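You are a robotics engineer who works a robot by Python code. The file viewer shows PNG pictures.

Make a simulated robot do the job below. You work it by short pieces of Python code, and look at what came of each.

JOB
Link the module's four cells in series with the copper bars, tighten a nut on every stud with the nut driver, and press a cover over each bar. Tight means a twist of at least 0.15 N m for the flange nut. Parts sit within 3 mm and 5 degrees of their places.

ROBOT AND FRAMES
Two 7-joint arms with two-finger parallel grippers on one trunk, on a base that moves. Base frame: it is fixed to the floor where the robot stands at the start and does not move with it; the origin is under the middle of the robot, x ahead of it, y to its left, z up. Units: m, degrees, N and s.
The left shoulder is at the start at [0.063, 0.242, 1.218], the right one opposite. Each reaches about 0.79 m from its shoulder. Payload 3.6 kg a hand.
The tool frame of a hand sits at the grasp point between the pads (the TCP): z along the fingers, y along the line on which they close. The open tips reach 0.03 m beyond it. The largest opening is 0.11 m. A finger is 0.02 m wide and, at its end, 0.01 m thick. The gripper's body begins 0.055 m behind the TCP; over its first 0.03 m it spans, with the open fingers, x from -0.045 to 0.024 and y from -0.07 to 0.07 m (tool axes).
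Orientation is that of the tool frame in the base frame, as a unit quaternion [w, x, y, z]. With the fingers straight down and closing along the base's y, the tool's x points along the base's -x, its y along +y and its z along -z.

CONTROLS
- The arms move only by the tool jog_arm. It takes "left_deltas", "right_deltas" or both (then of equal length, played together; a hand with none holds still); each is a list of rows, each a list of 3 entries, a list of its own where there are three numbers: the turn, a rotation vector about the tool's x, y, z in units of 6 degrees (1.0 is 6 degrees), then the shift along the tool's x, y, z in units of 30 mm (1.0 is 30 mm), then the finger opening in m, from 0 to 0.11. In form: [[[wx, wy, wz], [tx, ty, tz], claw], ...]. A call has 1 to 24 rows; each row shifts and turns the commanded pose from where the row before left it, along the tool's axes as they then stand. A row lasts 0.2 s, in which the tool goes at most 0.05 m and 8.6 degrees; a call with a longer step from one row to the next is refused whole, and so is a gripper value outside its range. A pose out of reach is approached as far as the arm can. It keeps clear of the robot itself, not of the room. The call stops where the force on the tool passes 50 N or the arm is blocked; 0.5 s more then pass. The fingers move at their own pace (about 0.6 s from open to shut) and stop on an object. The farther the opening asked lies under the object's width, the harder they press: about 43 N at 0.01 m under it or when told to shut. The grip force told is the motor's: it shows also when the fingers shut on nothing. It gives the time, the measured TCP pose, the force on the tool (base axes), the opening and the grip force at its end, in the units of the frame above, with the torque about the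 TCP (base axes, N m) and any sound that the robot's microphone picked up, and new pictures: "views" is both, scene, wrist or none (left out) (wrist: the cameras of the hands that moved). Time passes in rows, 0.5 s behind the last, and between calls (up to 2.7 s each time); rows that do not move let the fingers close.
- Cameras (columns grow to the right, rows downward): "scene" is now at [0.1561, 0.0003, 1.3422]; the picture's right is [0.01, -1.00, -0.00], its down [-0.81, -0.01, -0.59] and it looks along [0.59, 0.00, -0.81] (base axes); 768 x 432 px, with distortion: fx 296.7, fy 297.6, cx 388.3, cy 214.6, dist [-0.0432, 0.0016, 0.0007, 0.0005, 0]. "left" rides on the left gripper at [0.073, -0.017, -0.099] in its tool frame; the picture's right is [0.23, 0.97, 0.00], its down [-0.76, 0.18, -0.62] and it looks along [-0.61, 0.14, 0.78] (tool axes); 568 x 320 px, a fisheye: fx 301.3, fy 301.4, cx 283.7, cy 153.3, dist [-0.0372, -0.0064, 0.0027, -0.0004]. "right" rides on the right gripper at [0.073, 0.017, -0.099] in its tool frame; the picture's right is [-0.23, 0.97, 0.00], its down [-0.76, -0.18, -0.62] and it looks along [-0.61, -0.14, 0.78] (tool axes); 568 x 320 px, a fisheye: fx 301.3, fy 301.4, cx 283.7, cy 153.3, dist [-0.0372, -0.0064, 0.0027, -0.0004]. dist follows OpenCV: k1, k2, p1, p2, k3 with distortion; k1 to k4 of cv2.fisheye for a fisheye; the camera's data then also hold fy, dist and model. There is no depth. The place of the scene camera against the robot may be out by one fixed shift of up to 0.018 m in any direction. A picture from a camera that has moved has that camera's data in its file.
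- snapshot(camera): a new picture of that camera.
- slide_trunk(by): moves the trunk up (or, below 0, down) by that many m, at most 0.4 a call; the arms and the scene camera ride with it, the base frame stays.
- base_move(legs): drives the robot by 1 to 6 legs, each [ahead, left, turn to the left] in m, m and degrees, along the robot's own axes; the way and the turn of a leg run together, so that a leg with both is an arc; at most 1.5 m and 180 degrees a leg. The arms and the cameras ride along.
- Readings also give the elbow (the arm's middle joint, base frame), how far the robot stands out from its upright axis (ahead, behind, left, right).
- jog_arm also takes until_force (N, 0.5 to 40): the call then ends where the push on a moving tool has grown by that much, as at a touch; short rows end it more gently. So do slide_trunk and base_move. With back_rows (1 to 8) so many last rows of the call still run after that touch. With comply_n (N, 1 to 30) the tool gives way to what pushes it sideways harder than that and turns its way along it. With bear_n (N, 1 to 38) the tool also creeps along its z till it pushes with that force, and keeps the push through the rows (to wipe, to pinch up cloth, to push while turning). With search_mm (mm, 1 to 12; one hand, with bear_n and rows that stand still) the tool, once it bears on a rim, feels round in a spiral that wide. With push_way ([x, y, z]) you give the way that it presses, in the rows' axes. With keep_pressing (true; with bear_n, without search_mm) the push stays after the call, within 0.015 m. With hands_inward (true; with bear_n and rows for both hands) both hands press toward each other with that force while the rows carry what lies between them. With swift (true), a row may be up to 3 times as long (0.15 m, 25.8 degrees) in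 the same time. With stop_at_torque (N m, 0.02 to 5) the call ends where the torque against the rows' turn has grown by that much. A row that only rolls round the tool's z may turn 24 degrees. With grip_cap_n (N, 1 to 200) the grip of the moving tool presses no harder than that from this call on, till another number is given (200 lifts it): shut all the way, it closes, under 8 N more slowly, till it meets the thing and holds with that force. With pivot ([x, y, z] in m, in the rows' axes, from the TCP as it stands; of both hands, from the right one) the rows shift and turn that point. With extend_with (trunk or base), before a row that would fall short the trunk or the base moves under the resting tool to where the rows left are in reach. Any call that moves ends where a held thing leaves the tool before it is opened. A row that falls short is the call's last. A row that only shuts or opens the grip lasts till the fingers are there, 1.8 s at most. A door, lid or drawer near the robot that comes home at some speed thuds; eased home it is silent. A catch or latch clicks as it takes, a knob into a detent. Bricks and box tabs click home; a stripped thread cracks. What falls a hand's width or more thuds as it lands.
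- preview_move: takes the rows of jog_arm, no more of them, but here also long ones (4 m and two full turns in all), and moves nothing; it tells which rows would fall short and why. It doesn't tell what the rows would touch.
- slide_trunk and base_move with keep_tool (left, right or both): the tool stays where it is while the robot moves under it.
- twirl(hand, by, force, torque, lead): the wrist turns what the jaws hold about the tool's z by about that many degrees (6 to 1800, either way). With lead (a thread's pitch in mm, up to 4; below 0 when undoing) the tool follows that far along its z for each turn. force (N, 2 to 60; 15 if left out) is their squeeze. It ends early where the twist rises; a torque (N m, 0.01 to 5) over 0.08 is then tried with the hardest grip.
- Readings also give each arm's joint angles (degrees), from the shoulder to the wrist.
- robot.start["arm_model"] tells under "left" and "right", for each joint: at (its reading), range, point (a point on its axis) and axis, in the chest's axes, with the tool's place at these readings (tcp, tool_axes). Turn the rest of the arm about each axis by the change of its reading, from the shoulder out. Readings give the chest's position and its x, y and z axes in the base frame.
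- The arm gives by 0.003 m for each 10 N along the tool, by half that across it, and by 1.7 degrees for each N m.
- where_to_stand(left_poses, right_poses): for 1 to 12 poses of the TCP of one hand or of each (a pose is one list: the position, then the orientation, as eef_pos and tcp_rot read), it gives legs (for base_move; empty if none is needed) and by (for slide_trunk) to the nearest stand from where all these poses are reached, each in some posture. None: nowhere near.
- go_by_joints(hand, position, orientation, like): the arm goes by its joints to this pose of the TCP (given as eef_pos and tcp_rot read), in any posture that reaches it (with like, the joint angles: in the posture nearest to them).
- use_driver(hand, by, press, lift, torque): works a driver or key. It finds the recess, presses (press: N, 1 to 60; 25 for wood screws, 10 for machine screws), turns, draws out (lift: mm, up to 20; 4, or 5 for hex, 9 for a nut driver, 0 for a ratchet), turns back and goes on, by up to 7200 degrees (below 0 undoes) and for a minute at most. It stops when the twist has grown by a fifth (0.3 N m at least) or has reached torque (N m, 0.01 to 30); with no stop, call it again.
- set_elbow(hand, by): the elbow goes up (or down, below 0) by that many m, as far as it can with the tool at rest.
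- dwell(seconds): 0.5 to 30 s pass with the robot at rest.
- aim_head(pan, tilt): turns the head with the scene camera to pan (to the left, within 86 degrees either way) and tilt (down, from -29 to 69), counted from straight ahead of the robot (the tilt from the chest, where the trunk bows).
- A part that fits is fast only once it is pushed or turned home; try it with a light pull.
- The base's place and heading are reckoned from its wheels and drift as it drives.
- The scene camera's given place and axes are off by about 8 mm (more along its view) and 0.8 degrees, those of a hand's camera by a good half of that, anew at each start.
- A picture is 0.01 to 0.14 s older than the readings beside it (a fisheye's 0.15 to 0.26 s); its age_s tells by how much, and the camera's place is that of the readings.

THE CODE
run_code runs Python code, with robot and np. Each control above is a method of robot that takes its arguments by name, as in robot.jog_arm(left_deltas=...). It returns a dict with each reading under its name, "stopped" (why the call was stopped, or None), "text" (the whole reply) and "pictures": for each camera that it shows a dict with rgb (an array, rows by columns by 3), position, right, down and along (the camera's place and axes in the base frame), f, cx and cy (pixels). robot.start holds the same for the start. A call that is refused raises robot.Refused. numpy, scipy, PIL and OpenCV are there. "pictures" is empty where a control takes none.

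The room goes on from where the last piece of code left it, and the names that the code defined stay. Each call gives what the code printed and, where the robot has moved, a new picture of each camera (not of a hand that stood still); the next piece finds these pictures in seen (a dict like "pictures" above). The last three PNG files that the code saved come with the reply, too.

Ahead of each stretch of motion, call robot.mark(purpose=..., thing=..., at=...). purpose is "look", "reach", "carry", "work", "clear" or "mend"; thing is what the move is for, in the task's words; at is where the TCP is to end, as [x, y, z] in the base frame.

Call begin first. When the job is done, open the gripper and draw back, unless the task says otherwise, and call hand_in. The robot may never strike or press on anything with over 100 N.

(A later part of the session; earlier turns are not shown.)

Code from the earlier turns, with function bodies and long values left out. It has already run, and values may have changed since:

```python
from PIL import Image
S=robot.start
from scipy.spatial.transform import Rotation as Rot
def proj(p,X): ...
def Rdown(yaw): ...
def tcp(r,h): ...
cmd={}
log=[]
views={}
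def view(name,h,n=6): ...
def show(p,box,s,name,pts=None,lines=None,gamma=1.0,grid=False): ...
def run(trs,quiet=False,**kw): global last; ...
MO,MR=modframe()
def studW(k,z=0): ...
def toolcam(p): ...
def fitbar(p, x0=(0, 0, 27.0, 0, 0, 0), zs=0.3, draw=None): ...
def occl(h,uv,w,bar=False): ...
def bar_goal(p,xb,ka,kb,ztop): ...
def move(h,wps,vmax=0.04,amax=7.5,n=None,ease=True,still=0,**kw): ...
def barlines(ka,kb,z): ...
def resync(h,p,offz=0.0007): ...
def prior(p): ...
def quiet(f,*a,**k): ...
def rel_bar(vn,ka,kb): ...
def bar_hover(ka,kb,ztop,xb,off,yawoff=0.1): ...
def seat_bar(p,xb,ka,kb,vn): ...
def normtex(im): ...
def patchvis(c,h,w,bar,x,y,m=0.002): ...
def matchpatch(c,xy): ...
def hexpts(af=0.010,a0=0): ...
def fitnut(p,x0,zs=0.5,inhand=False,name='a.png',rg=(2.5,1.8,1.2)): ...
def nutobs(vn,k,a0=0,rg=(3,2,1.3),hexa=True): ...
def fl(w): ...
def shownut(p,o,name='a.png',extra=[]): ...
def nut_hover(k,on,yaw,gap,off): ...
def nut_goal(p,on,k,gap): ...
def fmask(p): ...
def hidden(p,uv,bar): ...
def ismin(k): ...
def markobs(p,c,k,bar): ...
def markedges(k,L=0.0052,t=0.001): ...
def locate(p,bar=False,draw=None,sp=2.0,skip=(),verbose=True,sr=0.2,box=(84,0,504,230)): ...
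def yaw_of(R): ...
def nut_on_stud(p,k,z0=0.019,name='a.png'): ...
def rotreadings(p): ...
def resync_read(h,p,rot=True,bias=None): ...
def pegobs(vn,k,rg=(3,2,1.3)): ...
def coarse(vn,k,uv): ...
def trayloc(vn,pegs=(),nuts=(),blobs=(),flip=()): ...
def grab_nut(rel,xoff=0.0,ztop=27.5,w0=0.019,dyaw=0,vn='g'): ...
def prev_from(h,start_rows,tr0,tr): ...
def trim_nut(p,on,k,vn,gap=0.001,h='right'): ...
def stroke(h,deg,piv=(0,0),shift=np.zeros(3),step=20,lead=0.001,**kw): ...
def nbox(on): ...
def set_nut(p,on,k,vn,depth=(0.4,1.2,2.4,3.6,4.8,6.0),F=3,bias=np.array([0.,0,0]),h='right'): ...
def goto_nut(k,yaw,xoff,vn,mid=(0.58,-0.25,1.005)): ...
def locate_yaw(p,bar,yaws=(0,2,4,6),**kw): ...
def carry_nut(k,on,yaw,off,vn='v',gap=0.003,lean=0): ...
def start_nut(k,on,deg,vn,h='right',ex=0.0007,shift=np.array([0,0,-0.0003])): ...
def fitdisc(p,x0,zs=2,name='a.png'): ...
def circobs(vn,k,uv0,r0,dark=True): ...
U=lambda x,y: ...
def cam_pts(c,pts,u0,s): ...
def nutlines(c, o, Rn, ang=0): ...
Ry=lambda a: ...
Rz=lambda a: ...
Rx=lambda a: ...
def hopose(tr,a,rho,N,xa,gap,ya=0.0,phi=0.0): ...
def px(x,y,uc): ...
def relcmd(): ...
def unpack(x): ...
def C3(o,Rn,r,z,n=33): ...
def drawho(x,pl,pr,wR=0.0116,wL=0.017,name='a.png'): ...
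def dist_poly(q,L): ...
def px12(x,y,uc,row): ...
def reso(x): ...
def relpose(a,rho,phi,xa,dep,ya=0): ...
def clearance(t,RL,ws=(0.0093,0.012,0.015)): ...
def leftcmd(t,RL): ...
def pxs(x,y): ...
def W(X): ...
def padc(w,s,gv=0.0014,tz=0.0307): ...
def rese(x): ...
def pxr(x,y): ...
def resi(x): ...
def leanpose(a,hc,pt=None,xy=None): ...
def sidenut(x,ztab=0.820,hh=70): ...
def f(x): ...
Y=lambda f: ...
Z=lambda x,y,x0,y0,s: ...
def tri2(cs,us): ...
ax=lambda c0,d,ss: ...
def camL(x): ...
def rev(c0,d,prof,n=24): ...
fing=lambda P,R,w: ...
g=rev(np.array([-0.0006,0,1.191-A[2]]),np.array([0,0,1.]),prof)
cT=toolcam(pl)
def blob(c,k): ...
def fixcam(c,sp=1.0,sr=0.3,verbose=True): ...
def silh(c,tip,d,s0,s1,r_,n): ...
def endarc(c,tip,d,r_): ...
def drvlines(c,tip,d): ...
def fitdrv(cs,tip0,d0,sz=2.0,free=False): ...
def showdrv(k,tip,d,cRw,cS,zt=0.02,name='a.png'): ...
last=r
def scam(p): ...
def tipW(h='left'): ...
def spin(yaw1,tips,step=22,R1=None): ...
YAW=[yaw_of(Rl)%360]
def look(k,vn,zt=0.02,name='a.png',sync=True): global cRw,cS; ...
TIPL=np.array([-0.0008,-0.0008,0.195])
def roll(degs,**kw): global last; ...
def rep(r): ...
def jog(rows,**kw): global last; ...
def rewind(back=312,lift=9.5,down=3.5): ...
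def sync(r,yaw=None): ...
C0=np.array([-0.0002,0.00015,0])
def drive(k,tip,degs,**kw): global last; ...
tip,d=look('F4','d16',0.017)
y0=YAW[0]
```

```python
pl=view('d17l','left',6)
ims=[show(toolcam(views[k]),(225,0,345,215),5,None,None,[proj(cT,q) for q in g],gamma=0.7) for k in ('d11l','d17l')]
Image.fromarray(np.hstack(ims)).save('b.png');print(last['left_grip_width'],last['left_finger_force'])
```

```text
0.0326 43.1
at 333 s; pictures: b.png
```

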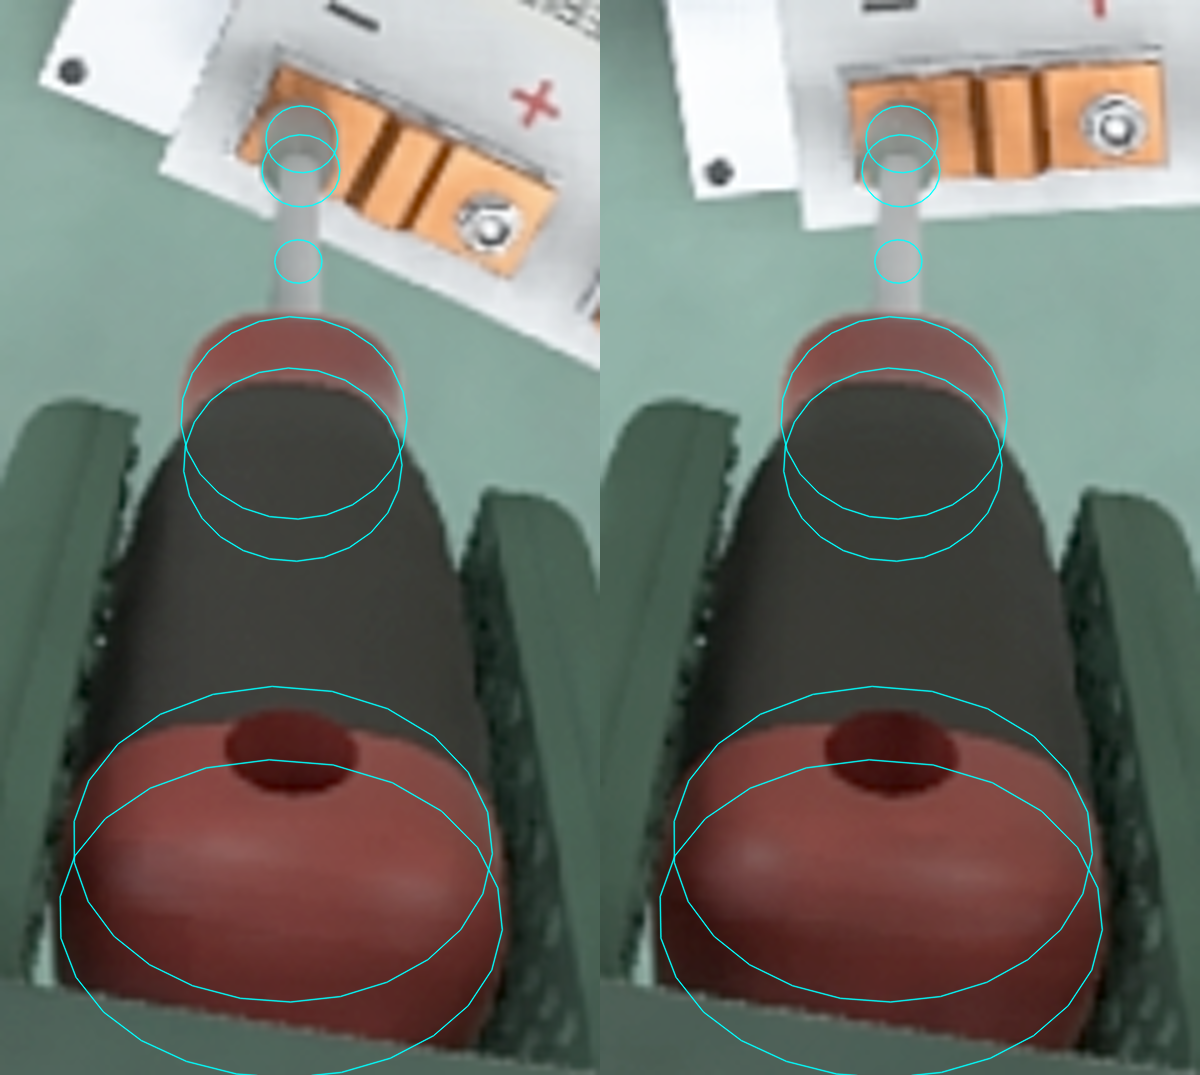

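```python
def rewind(back=312,lift=9.5,down=0.0,ease=0):
    rem=back-ease-20;n=int(np.ceil(rem/23.8));mid=rem/n
    r=jog([(-ease,-lift*0.8),(-8,-lift*0.2)]+[(-mid,0)]*n+[(-12,down)]);sync(r,YAW[0]+back);return r
r=rewind(130,lift=9.5,ease=2);rep(r)
tip,d=look('F4','d18',0.0165,'b.png')
y0=YAW[0]
r=drive('F4',tip,[0,2]+[5]*22,bear_n=5,stop_at_torque=0.3);print(y0-YAW[0])
tip,d=look('F4','d19',0.0165)
```

```text
t 334.6 tip z 17.2 yaw 111.2 F [0.0, -0.2, -0.9] M [0.04, 0.01, 0.02] q [126.9, -4.3, -102.5, 73.8, -90.0, 103.5, -27.6] [140.0, -200.0] None {}
tip-stud [-0.3  0.7 18.4] book [ 0.3  1.4 18.4] z read 17.2 lean [ 0.18 -0.61]
t 337.9 tip z 14.0 yaw 81.8 F [-0.2, 0.1, -1.5] M [0.05, 0.05, 0.03] q [126.2, -4.3, -102.6, 74.0, -90.0, 102.8, -56.6] [110.0, -230.0] stopped in row 9 (left hand): the torque grew by the amount asked; the commanded pose is now the measured one {'stopped in row 9 (left hand)': 'the torque grew by the amount asked; the commanded pose is now the measured one'}
29.505638600415836
tip-stud [-0.2  0.5 15.2] book [ 0.9  0.5 15.2] z read 14.0 lean [-0.54 -0.44]
at 338 s; pictures: scene, left, b.png, a.png
```

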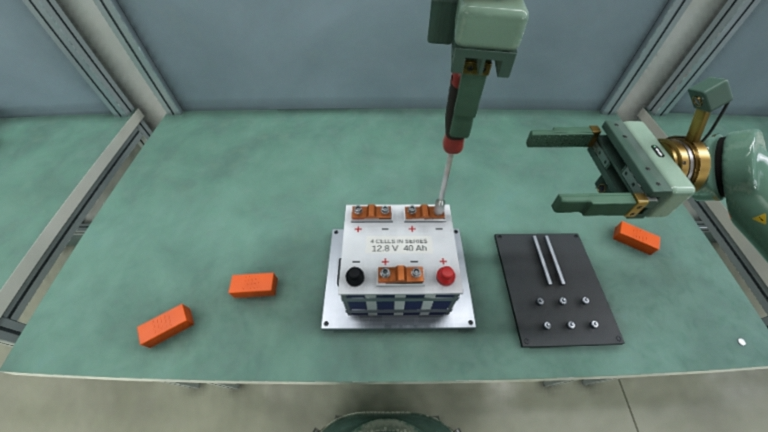

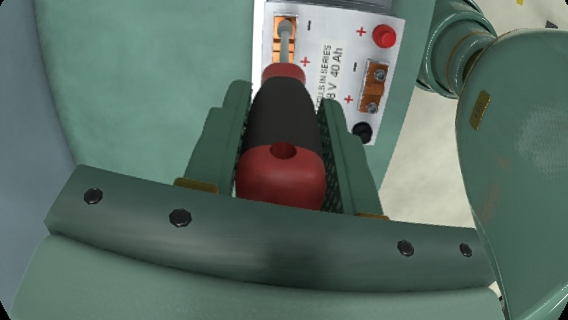

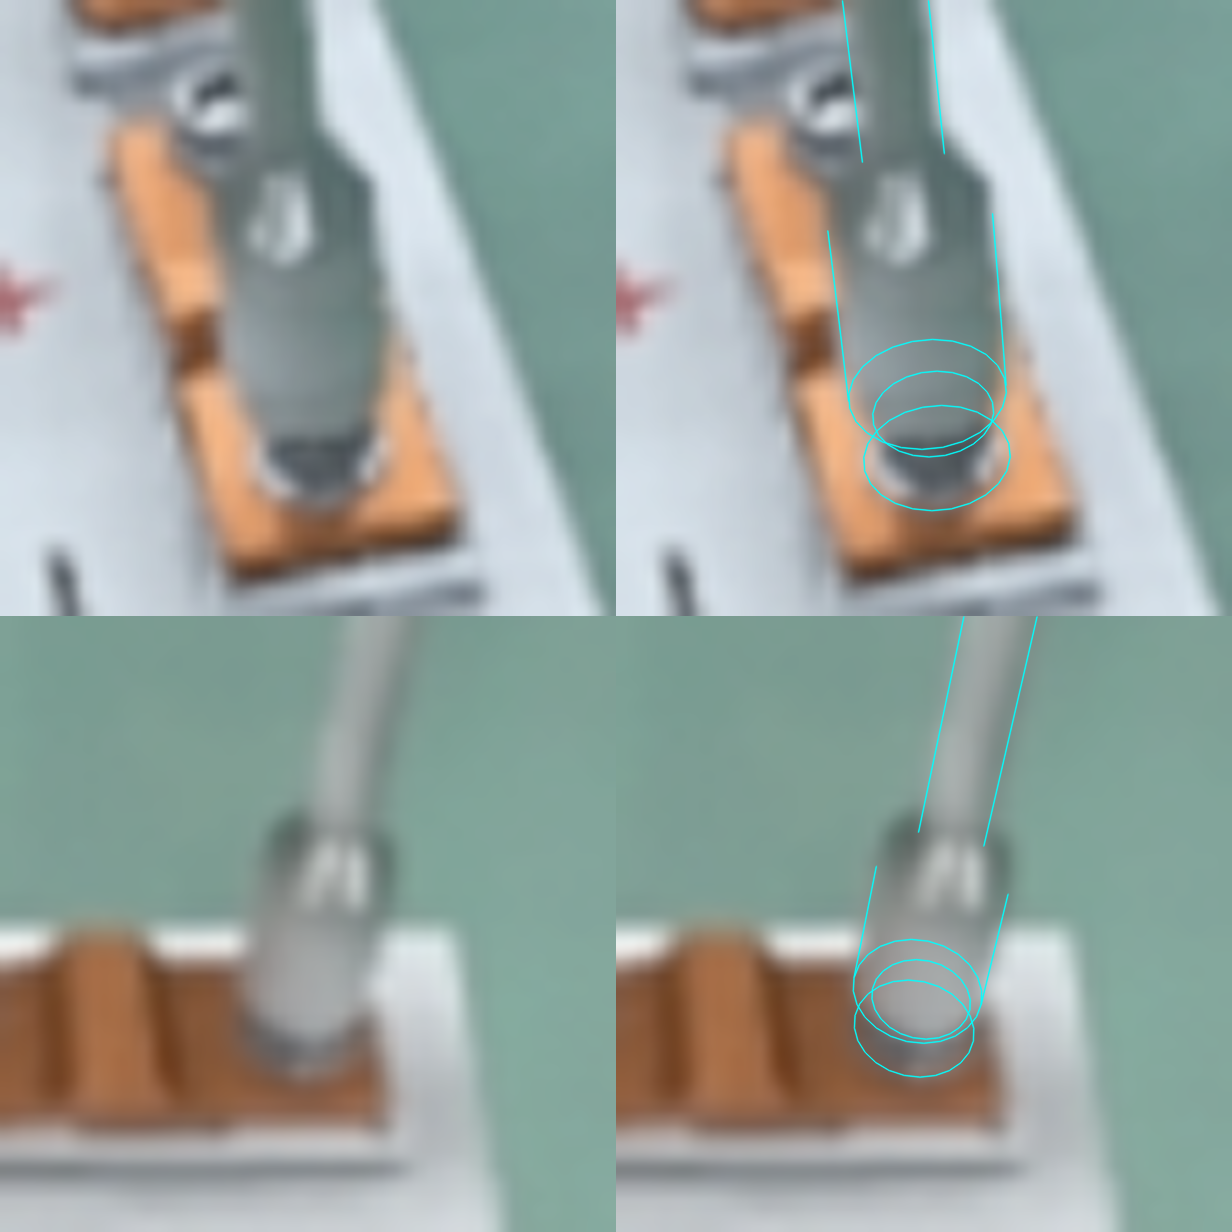

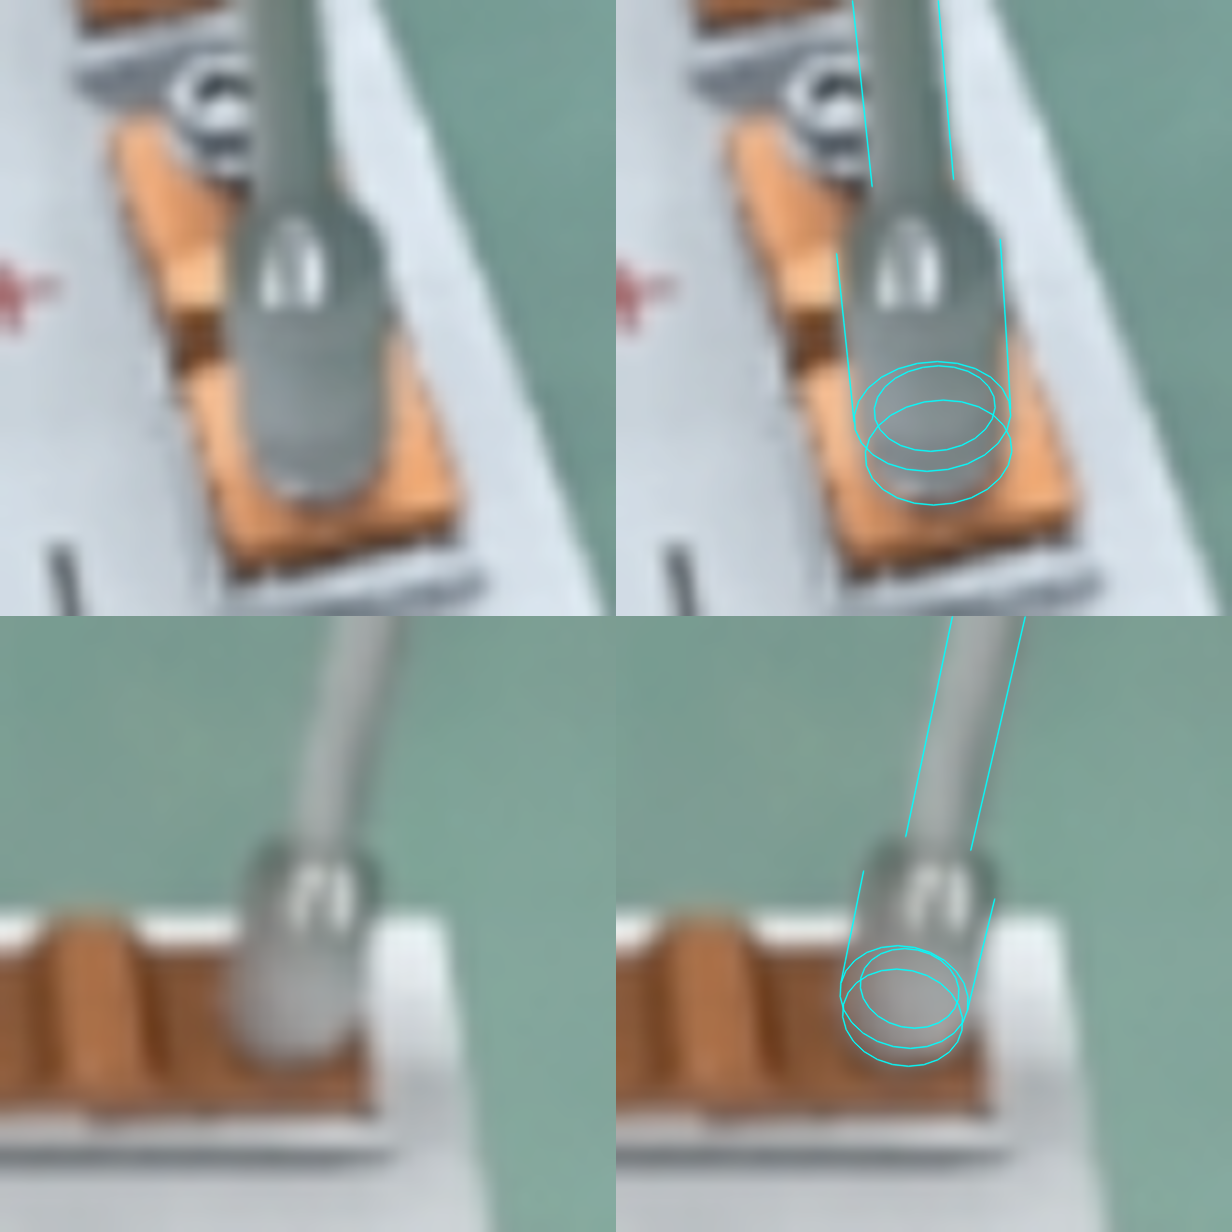

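```python
Q7=lambda: last['left_joint angles'][6]
def transfer(k,tip,ztop=0.0207,dq=0):
    P,R=tcp(last,'left');y0=yaw_of(R);y0+=360*round((YAW[0]-y0)/360)
    cmd['left']=(tip-R.apply(TIPL),R);Rw=R*Rdown(y0).inv()
    y1=y0+(152-Q7()-dq);G=studW(k,ztop+0.0025)+C0;zc=MO[2]+0.028
    n=max(int(np.ceil(abs(y1-y0)/23))+1,int(np.ceil(np.linalg.norm(G-tip)/0.022))+1,4)
    v=np.array([0.4]+[1]*(n-2)+[0.45]);f=np.cumsum(v)/v.sum()
    t=[(np.r_[tip[:2],tip[2]+0.75*(zc-tip[2])]-R.apply(TIPL),R,0.0)]
    for a in f:
        s_=np.clip((a-0.03)/0.9,0,1);s_=s_*s_*(3-2*s_);Q=Rot.from_rotvec(Rw.as_rotvec()*(1-a))*Rdown(y0+a*(y1-y0))
        tp=np.r_[tip[:2]+(G[:2]-tip[:2])*s_,zc+(G[2]-zc)*np.clip((a-0.8)/0.2,0,1)];t.append((tp-Q.apply(TIPL),Q,0.0))
    robot.mark(purpose="carry",thing="nut driver",at=list(t[-1][0]))
    r=run({'left':t},quiet=True,swift=True);rep(r);sync(r,y1);return r
r=transfer('F3',tip)
tip,d=look('F3','e0',0.0207)
```

```text
t 340.7 tip z 20.1 yaw 290.5 F [-0.1, -0.7, -0.9] M [-0.02, 0.01, 0.0] q [128.1, 3.7, -103.0, 83.0, -90.1, 101.7, 153.1] [320.0, -20.0] None {}
tip-stud [-0.1  1.3 21.3] book [-0.2  0.2 21.3] z read 20.1 lean [-0.33  0.51]
at 341 s; pictures: scene, left, a.png
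```

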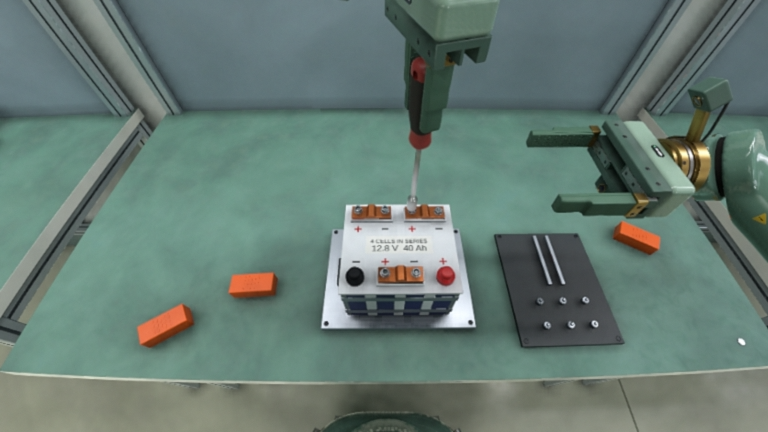

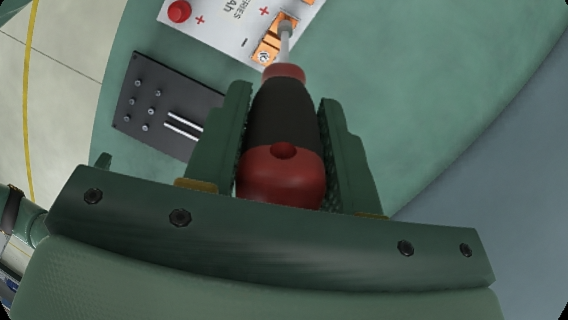

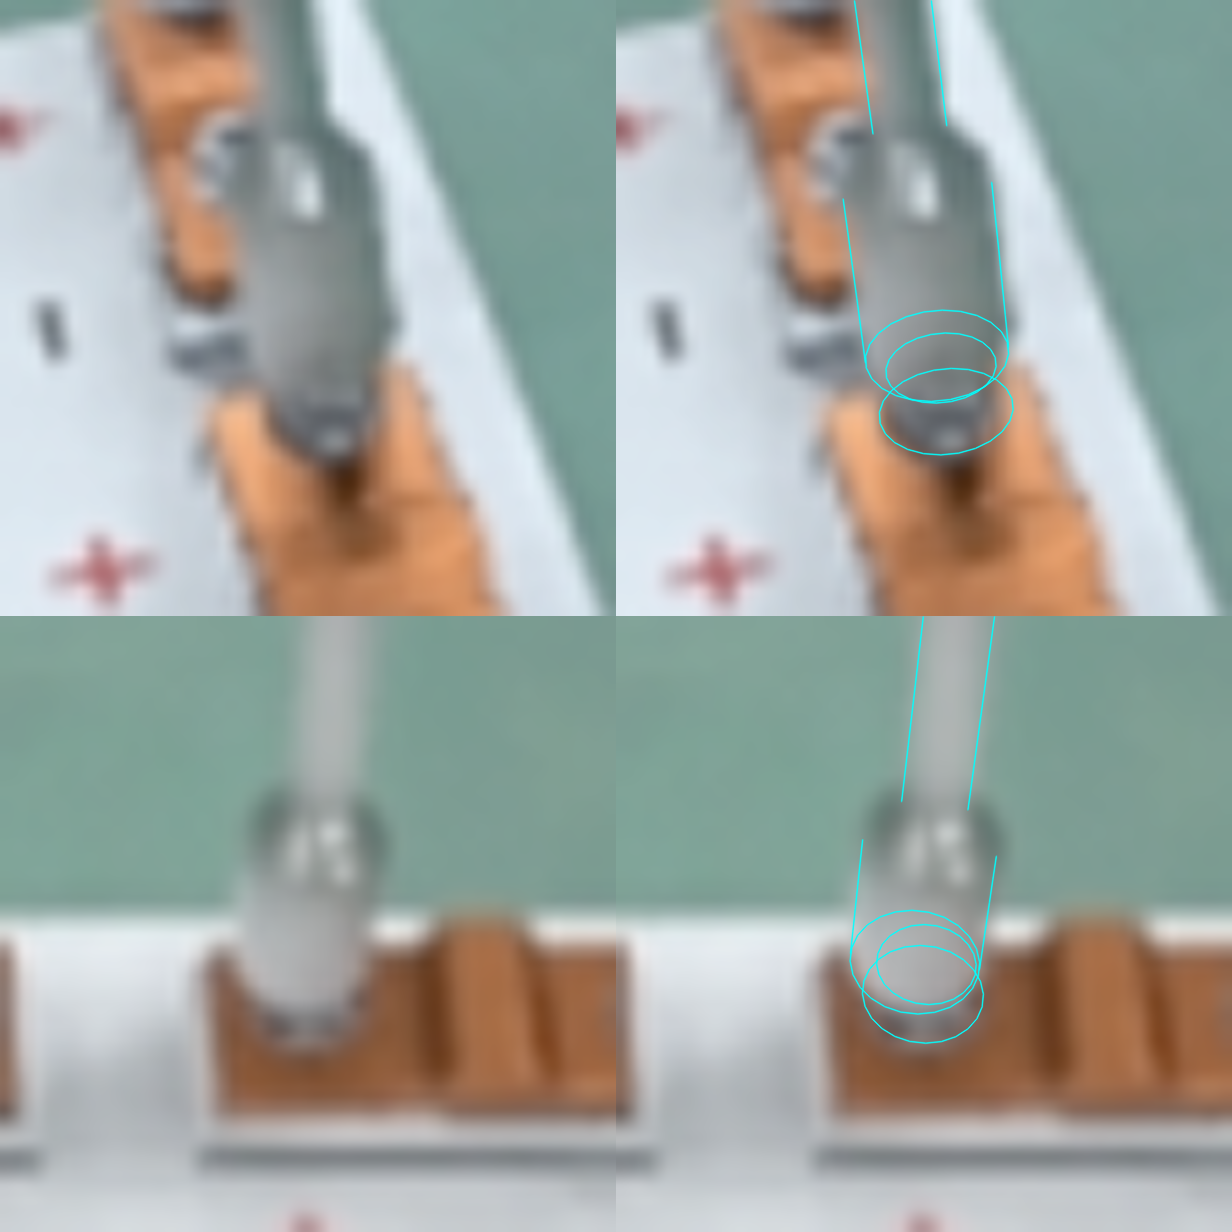

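```python
def tipz(r): return (tcp(r,'left')[0][2]-0.195-MO[2])*1e3
def odd(r): return [k for k in r if k not in S and k not in ('text','pictures') and 'allow' not in k and 'mean force' not in k and not k.startswith('stopped in row')]
def rep(r):
    P,R=tcp(r,'left');print('t',r['t'],'z %.1f'%tipz(r),'yaw %.0f'%(yaw_of(R)%360),'F',r['left_wrist_force'],'M',r['left_moment'],'q7',r['left_joint angles'][6],'chest',r['chest position'][2],(r['stopped'] or '')[:62],{k:r[k] for k in odd(r)} or '')
def fastrows(total):
    head=[0,3,7,10,14];n=int(np.ceil((total-sum(head)-12)/23.8));return head+[(total-sum(head)-12)/n]*n+[12]
def tighten(k,tip,nmax=7,tag='x'):
    robot.mark(purpose="work",thing="flange nut",at=list(np.r_[cmd['left'][0][:2],MO[2]+0.207]))
    seated=False
    for i in range(nmax):
        if tip is not None and np.linalg.norm((tip-studW(k,0))[:2])>0.003: print('off centre');return False
        if not seated:
            r=drive(k,tip,fastrows(min(306,Q7()+158)),bear_n=4.5,stop_at_torque=0.18);tip=None
            if odd(r) or (r['stopped'] and 'torque' not in r['stopped']): return False
            seated=bool(r['stopped'])
        if seated and Q7()>-150:
            n=int(min(22,(Q7()+163)//6));y0=YAW[0]
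            r=drive(k,tip,[0 if tip is not None else 4]+[6]*n,bear_n=5,stop_at_torque=0.3);print('  slow turn',round(y0-YAW[0]))
            if odd(r) or (r['stopped'] and 'torque' not in r['stopped']): return False
            if r['stopped']: return True
            seated=r['left_moment'][2]>0.09
        back=126 if seated else 6+60*int((156-Q7())//60)
        r=rewind(back,lift=9.0,ease=2 if seated else 0)
        tip,d=look(k,tag+str(i),0.018,None)
    return False
ok=tighten('F3',tip,tag='e');print('tight',ok)
tip,d=look('F3','eend',0.0165)
```

```text
t 344.6 z 14.2 yaw 344 F [0.5, 0.9, 3.4] M [0.08, 0.1, 0.01] q7 -152.8 chest 1.202  
tip-stud [ 0.3 -0.8 22.9] book [-0.3 -1.  22.9] z read 21.7 lean [-0.44  0.58]
t 352.0 z 12.7 yaw 344 F [1.2, -0.4, 4.8] M [-0.12, 0.02, 0.03] q7 -152.3 chest 1.202  
tip-stud [-0.2  0.7 21.2] book [-0.8 -0.1 21.2] z read 20.0 lean [-0.24  0.6 ]
t 359.7 z 12.1 yaw 344 F [-1.0, 0.3, 3.7] M [0.02, 0.06, 0.0] q7 -152.4 chest 1.202  
tip-stud [ 0.5 -0.5 20.4] book [-0.8 -0.7 20.4] z read 19.2 lean [-0.26  0.64]
t 367.1 z 12.2 yaw 344 F [0.2, 0.1, 0.9] M [-0.07, 0.05, -0.01] q7 -151.9 chest 1.202  
tip-stud [-0.3  1.  21.3] book [-1.5 -0.  21.3] z read 20.1 lean [-0.27  0.2 ]
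t 374.6 z 10.9 yaw 344 F [-0.6, -0.1, 1.4] M [0.0, 0.01, -0.01] q7 -152.2 chest 1.202  
tip-stud [-0.8  0.4 19.6] book [-1.4 -0.9 19.6] z read 18.4 lean [-0.52  0.19]
t 381.7 z 13.2 yaw 88 F [-1.3, 0.9, -1.7] M [0.05, 0.02, 0.02] q7 -48.8 chest 1.2019 stopped in row 13 (left hand): the torque grew by the amount a 
t 384.2 z 10.5 yaw 57 F [0.2, 0.8, -1.8] M [0.03, 0.05, 0.02] q7 -79.3 chest 1.2019 stopped in row 6 (left hand): the torque grew by the amount as 
  slow turn 30
tight True
tip-stud [-0.4 -0.1 11.7] book [ 0.8  0.2 11.7] z read 10.5 lean [-0.57 -0.65]
at 384 s; pictures: scene, left, a.png
```

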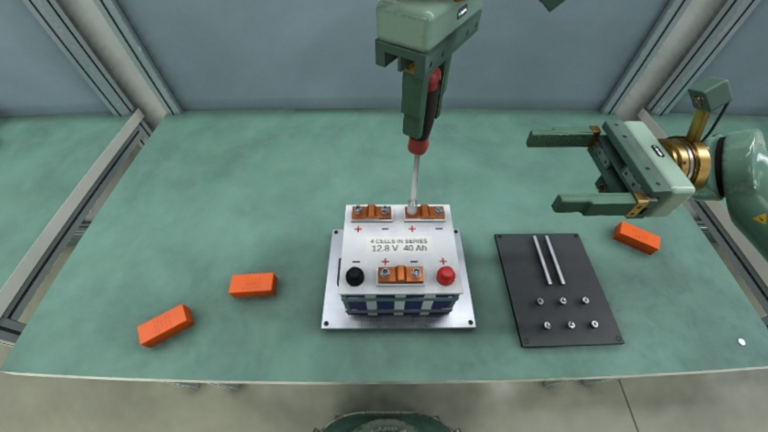

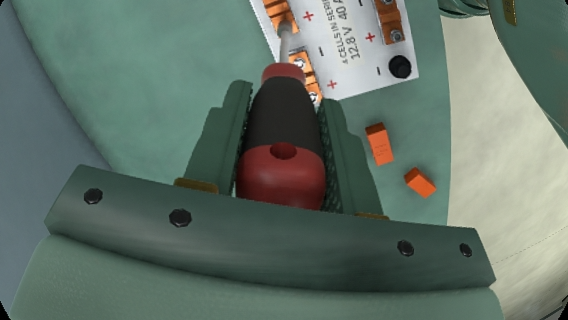

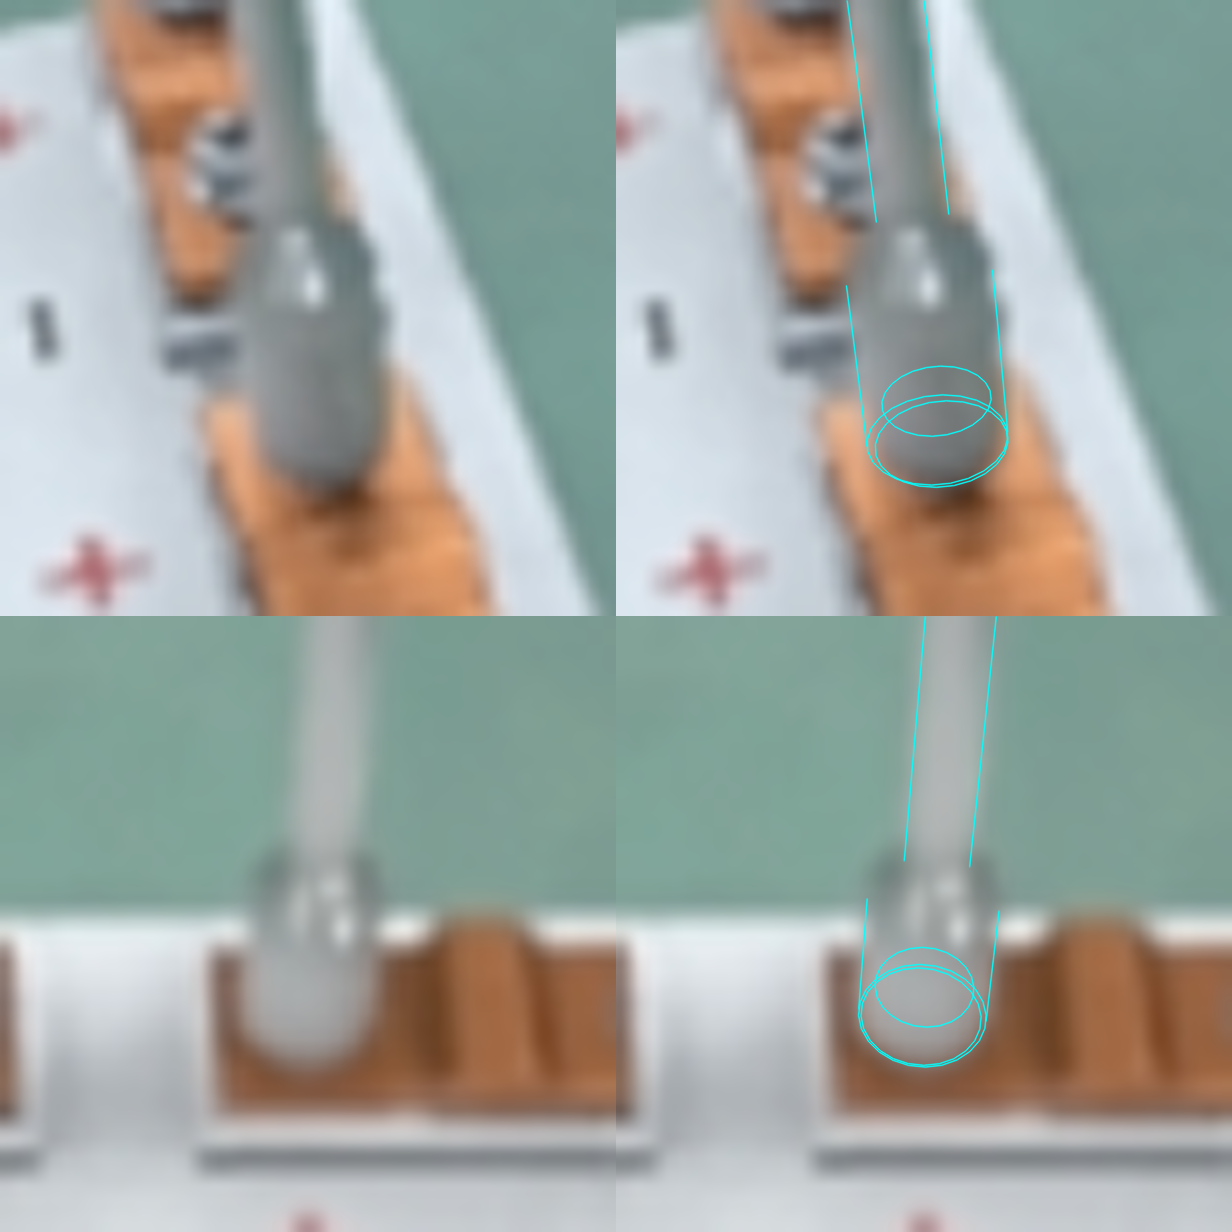

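```python
drive0=drive
def drive(k,tip,degs,gain=0.65,**kw):
    if tip is not None:
        c=studW(k,0)+C0;tip=c+(tip-c)*gain
    return drive0(k,tip,degs,**kw)
r=transfer('F2',tip,0.0212)
tip,d=look('F2','f0',0.0207,'b.png')
ok=tighten('F2',tip,tag='f');print('tight',ok)
tip,d=look('F2','fend',0.0165)
```

```text
t 387.4 z 21.3 yaw 289 F [-0.1, -0.2, -1.7] M [-0.01, 0.02, -0.04] q7 150.7 chest 1.202  
tip-stud [ 1.3  0.5 22.5] book [-0.2  0.1 22.5] z read 21.3 lean [-0.15  0.27]
t 391.3 z 13.5 yaw 343 F [-1.5, 0.6, 1.2] M [-0.09, 0.05, 0.01] q7 -154.4 chest 1.202  
tip-stud [-0.2  0.7 24.3] book [-1.2 -0.1 24.3] z read 23.1 lean [-0.25  0.3 ]
t 398.8 z 14.1 yaw 342 F [-0.1, -1.2, 4.2] M [-0.08, 0.01, 0.01] q7 -154.4 chest 1.2023  
tip-stud [-0.2  0.3 22.2] book [-1.2 -0.4 22.2] z read 21.0 lean [-0.26  0.47]
t 406.3 z 17.4 yaw 342 F [0.6, -0.1, 4.0] M [-0.15, 0.06, 0.04] q7 -155.2 chest 1.2027  
tip-stud [-0.2  0.2 27. ] book [-1.2 -0.5 27. ] z read 25.8 lean [0.   0.22]
t 414.1 z 11.7 yaw 342 F [-0.5, -0.6, -0.1] M [-0.16, 0.09, 0.03] q7 -154.0 chest 1.2018  
tip-stud [ 0.3  0.8 21.2] book [-1.2 -0.5 21.2] z read 20.0 lean [-0.38  0.92]
t 421.6 z 12.2 yaw 342 F [0.2, 0.6, -0.1] M [0.01, 0.11, 0.04] q7 -154.2 chest 1.2019  
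tip-stud [ 0.1 -0.1 21.9] book [-1.6 -0.9 21.9] z read 20.7 lean [-0.2   0.58]
t 429.1 z 11.1 yaw 342 F [-1.4, 0.1, 1.3] M [0.02, 0.07, 0.01] q7 -154.6 chest 1.2019  
tip-stud [ 0.3  0.4 21.5] book [-1.8 -0.8 21.5] z read 20.3 lean [-0.39  0.47]
t 437.0 z 14.1 yaw 350 F [-0.3, 0.4, -1.8] M [0.03, 0.06, 0.02] q7 -146.9 chest 1.2018 stopped in row 17 (left hand): the torque grew by the amount a 
t 438.1 z 11.3 yaw 335 F [0.2, 0.3, 2.7] M [0.03, 0.08, 0.17] q7 -162.1 chest 1.2019  
  slow turn 16
tip-stud [ 0.8  0.3 21.1] book [-0.9  1.  21.1] z read 19.9 lean [-0.13 -0.59]
tight False
tip-stud [ 0.8  0.2 21.1] book [-0.9  1.  21.1] z read 19.9 lean [-0.12 -0.63]
at 440 s; pictures: scene, left, b.png, a.png
```

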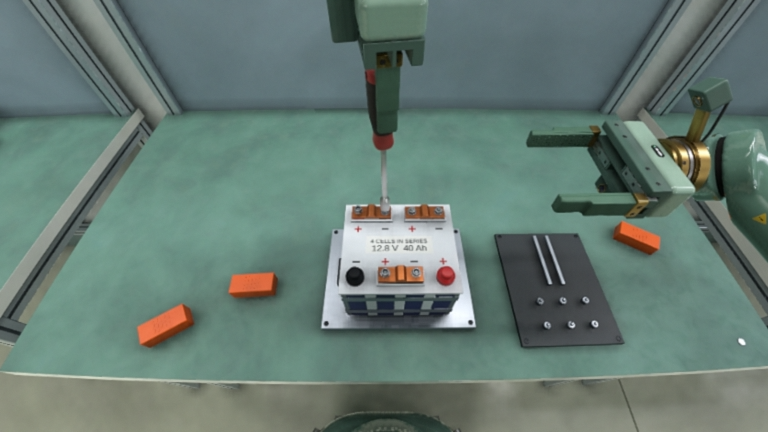

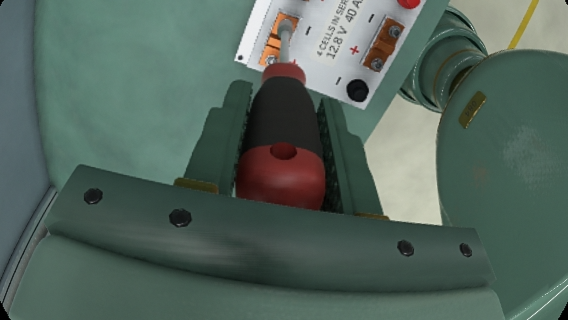

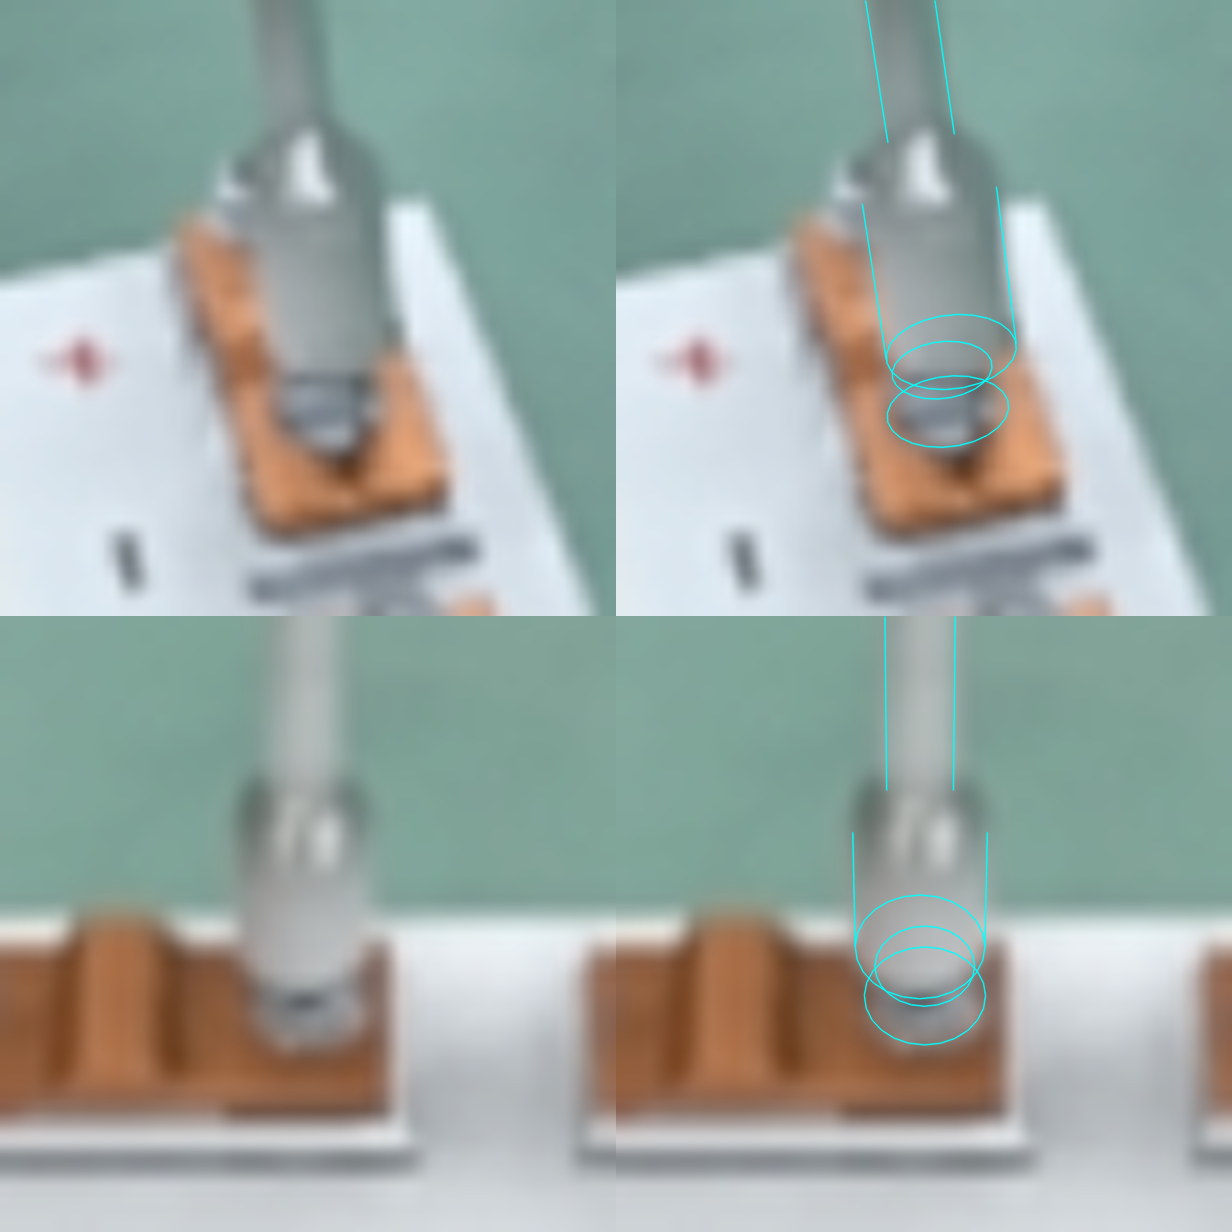

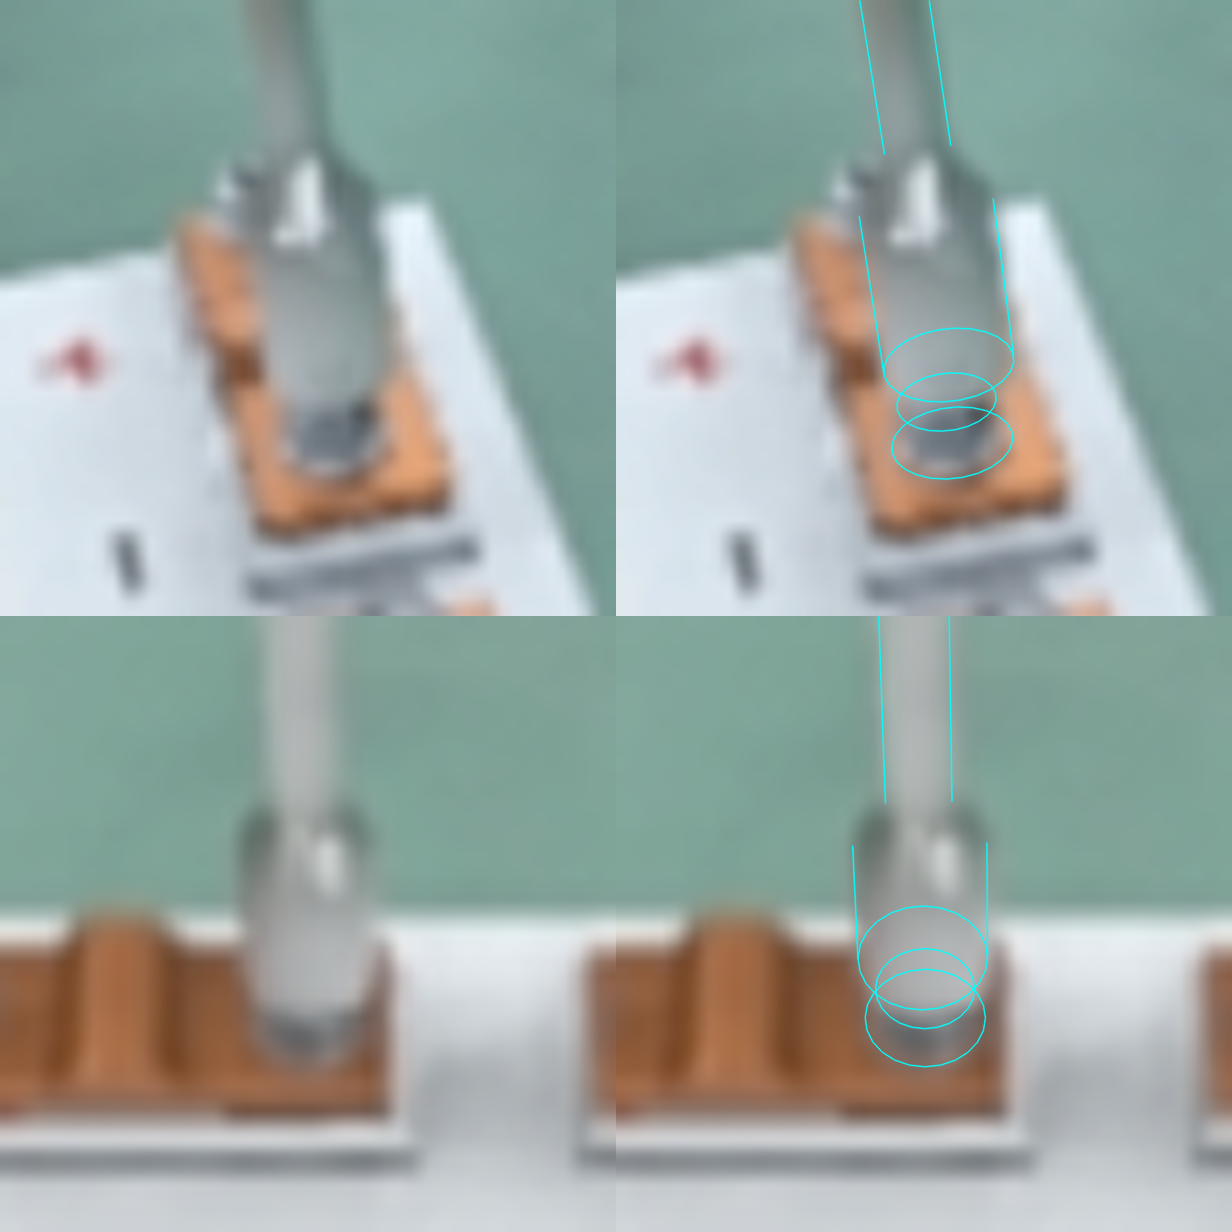

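```python
y0=YAW[0]
r=drive('F2',tip,[0,0,2]+[6]*20,gain=0.8,bear_n=5,stop_at_torque=0.3);print(y0-YAW[0])
tip,d=look('F2','fend2',0.0165)
```

```text
t 443.1 z 12.0 yaw 71 F [-0.4, -0.3, -1.9] M [0.02, 0.01, 0.0] q7 -66.4 chest 1.2018 stopped in row 9 (left hand): the torque grew by the amount as 
29.32232093639857
tip-stud [-0.  -0.4 13.2] book [-1.4  0.5 13.2] z read 12.0 lean [-0.47 -1.01]
at 443 s; pictures: scene, left, a.png
```

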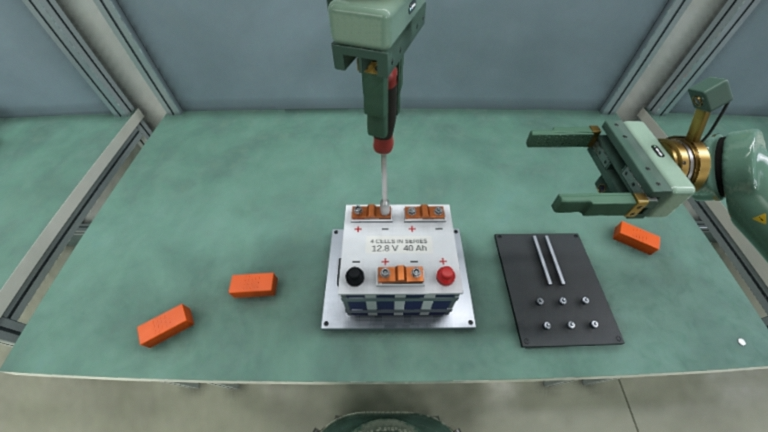

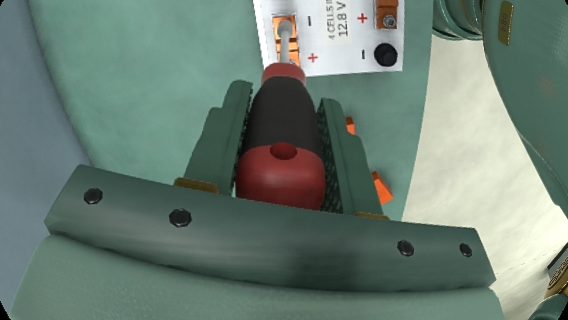

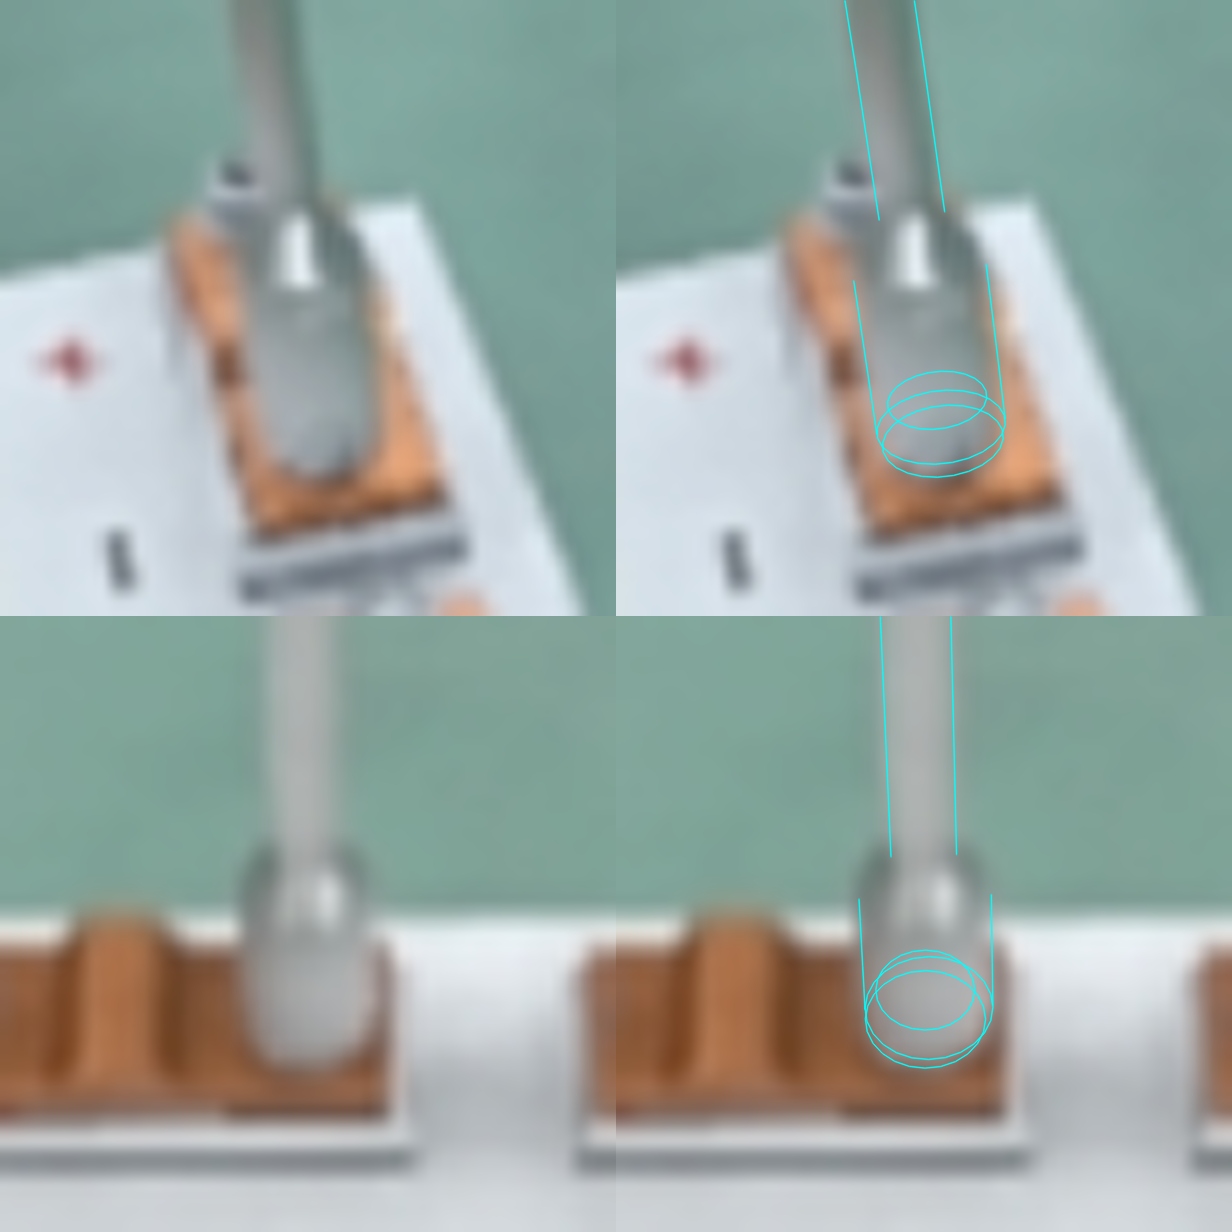

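```python
def rewind(back=312,lift=9.5,down=2.0,ease=0):
    rem=back-ease-20;n=int(np.ceil(rem/23.8));mid=rem/n
    r=jog([(-ease,-lift*0.8),(-8,-lift*0.2)]+[(-mid,0)]*(n-1)+[(-mid,0),(-8,down*0.4),(-4,down*0.6)]);sync(r,YAW[0]+back);return r
r=transfer('F1',tip,0.0218)
tip,d=look('F1','g0',0.0213,'b.png')
ok=tighten('F1',tip,nmax=9,tag='g');print('tight',ok)
tip,d=look('F1','gend',0.0165)
```

```text
t 445.9 z 24.4 yaw 289 F [0.2, 0.2, -0.9] M [0.01, -0.02, -0.03] q7 149.1 chest 1.2019  
tip-stud [ 0.4  2.4 25.6] book [-0.2  0.1 25.6] z read 24.4 lean [-0.54  0.26]
t 449.8 z 14.3 yaw 343 F [-0.2, -0.4, 0.9] M [-0.14, 0.1, 0.01] q7 -155.1 chest 1.2018  
tip-stud [ 0.1  0.5 21.6] book [-0.6 -1.3 21.6] z read 20.4 lean [-0.59  0.21]
t 457.5 z 13.8 yaw 343 F [0.1, -0.3, 3.0] M [-0.07, 0.03, 0.04] q7 -154.9 chest 1.2051  
tip-stud [ 0.1  0.8 20.7] book [-0.8 -1.5 20.7] z read 19.5 lean [-0.2   0.38]
t 465.0 z 13.4 yaw 344 F [0.4, -0.5, -0.8] M [-0.09, 0.06, 0.04] q7 -154.5 chest 1.2052  
tip-stud [-0.8  0.7 20.4] book [-1.  -1.9 20.4] z read 19.2 lean [0.05 0.38]
t 472.8 z 13.8 yaw 343 F [-0.7, -0.5, 0.0] M [0.01, 0.09, 0.0] q7 -154.6 chest 1.2074  
tip-stud [ 0.3  0.4 23. ] book [-0.6 -2.3 23. ] z read 21.8 lean [-0.19  0.37]
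t 480.4 z 11.8 yaw 343 F [0.0, 0.7, 1.0] M [0.06, 0.07, -0.01] q7 -154.9 chest 1.2074  
tip-stud [-0.4 -1.1 19.4] book [-0.9 -2.4 19.4] z read 18.2 lean [0.01 0.04]
t 488.1 z 13.7 yaw 343 F [-0.4, -0.8, -1.5] M [-0.17, 0.12, -0.03] q7 -155.0 chest 1.2074  
tip-stud [-0.1  0.7 20.7] book [-0.8 -1.6 20.7] z read 19.5 lean [0.   0.42]
t 495.1 z 13.1 yaw 109 F [-0.1, 0.2, -0.5] M [0.06, -0.01, 0.03] q7 -29.9 chest 1.2073 stopped in row 12 (left hand): the torque grew by the amount a 
t 497.9 z 11.1 yaw 78 F [0.4, 0.1, -1.9] M [0.01, 0.08, 0.02] q7 -60.6 chest 1.2073 stopped in row 6 (left hand): the torque grew by the amount as 
  slow turn 31
tight True
tip-stud [-0.6 -0.2 12.3] book [ 0.6 -0.3 12.3] z read 11.1 lean [-0.9  -0.82]
at 498 s; pictures: scene, left, b.png, a.png
```

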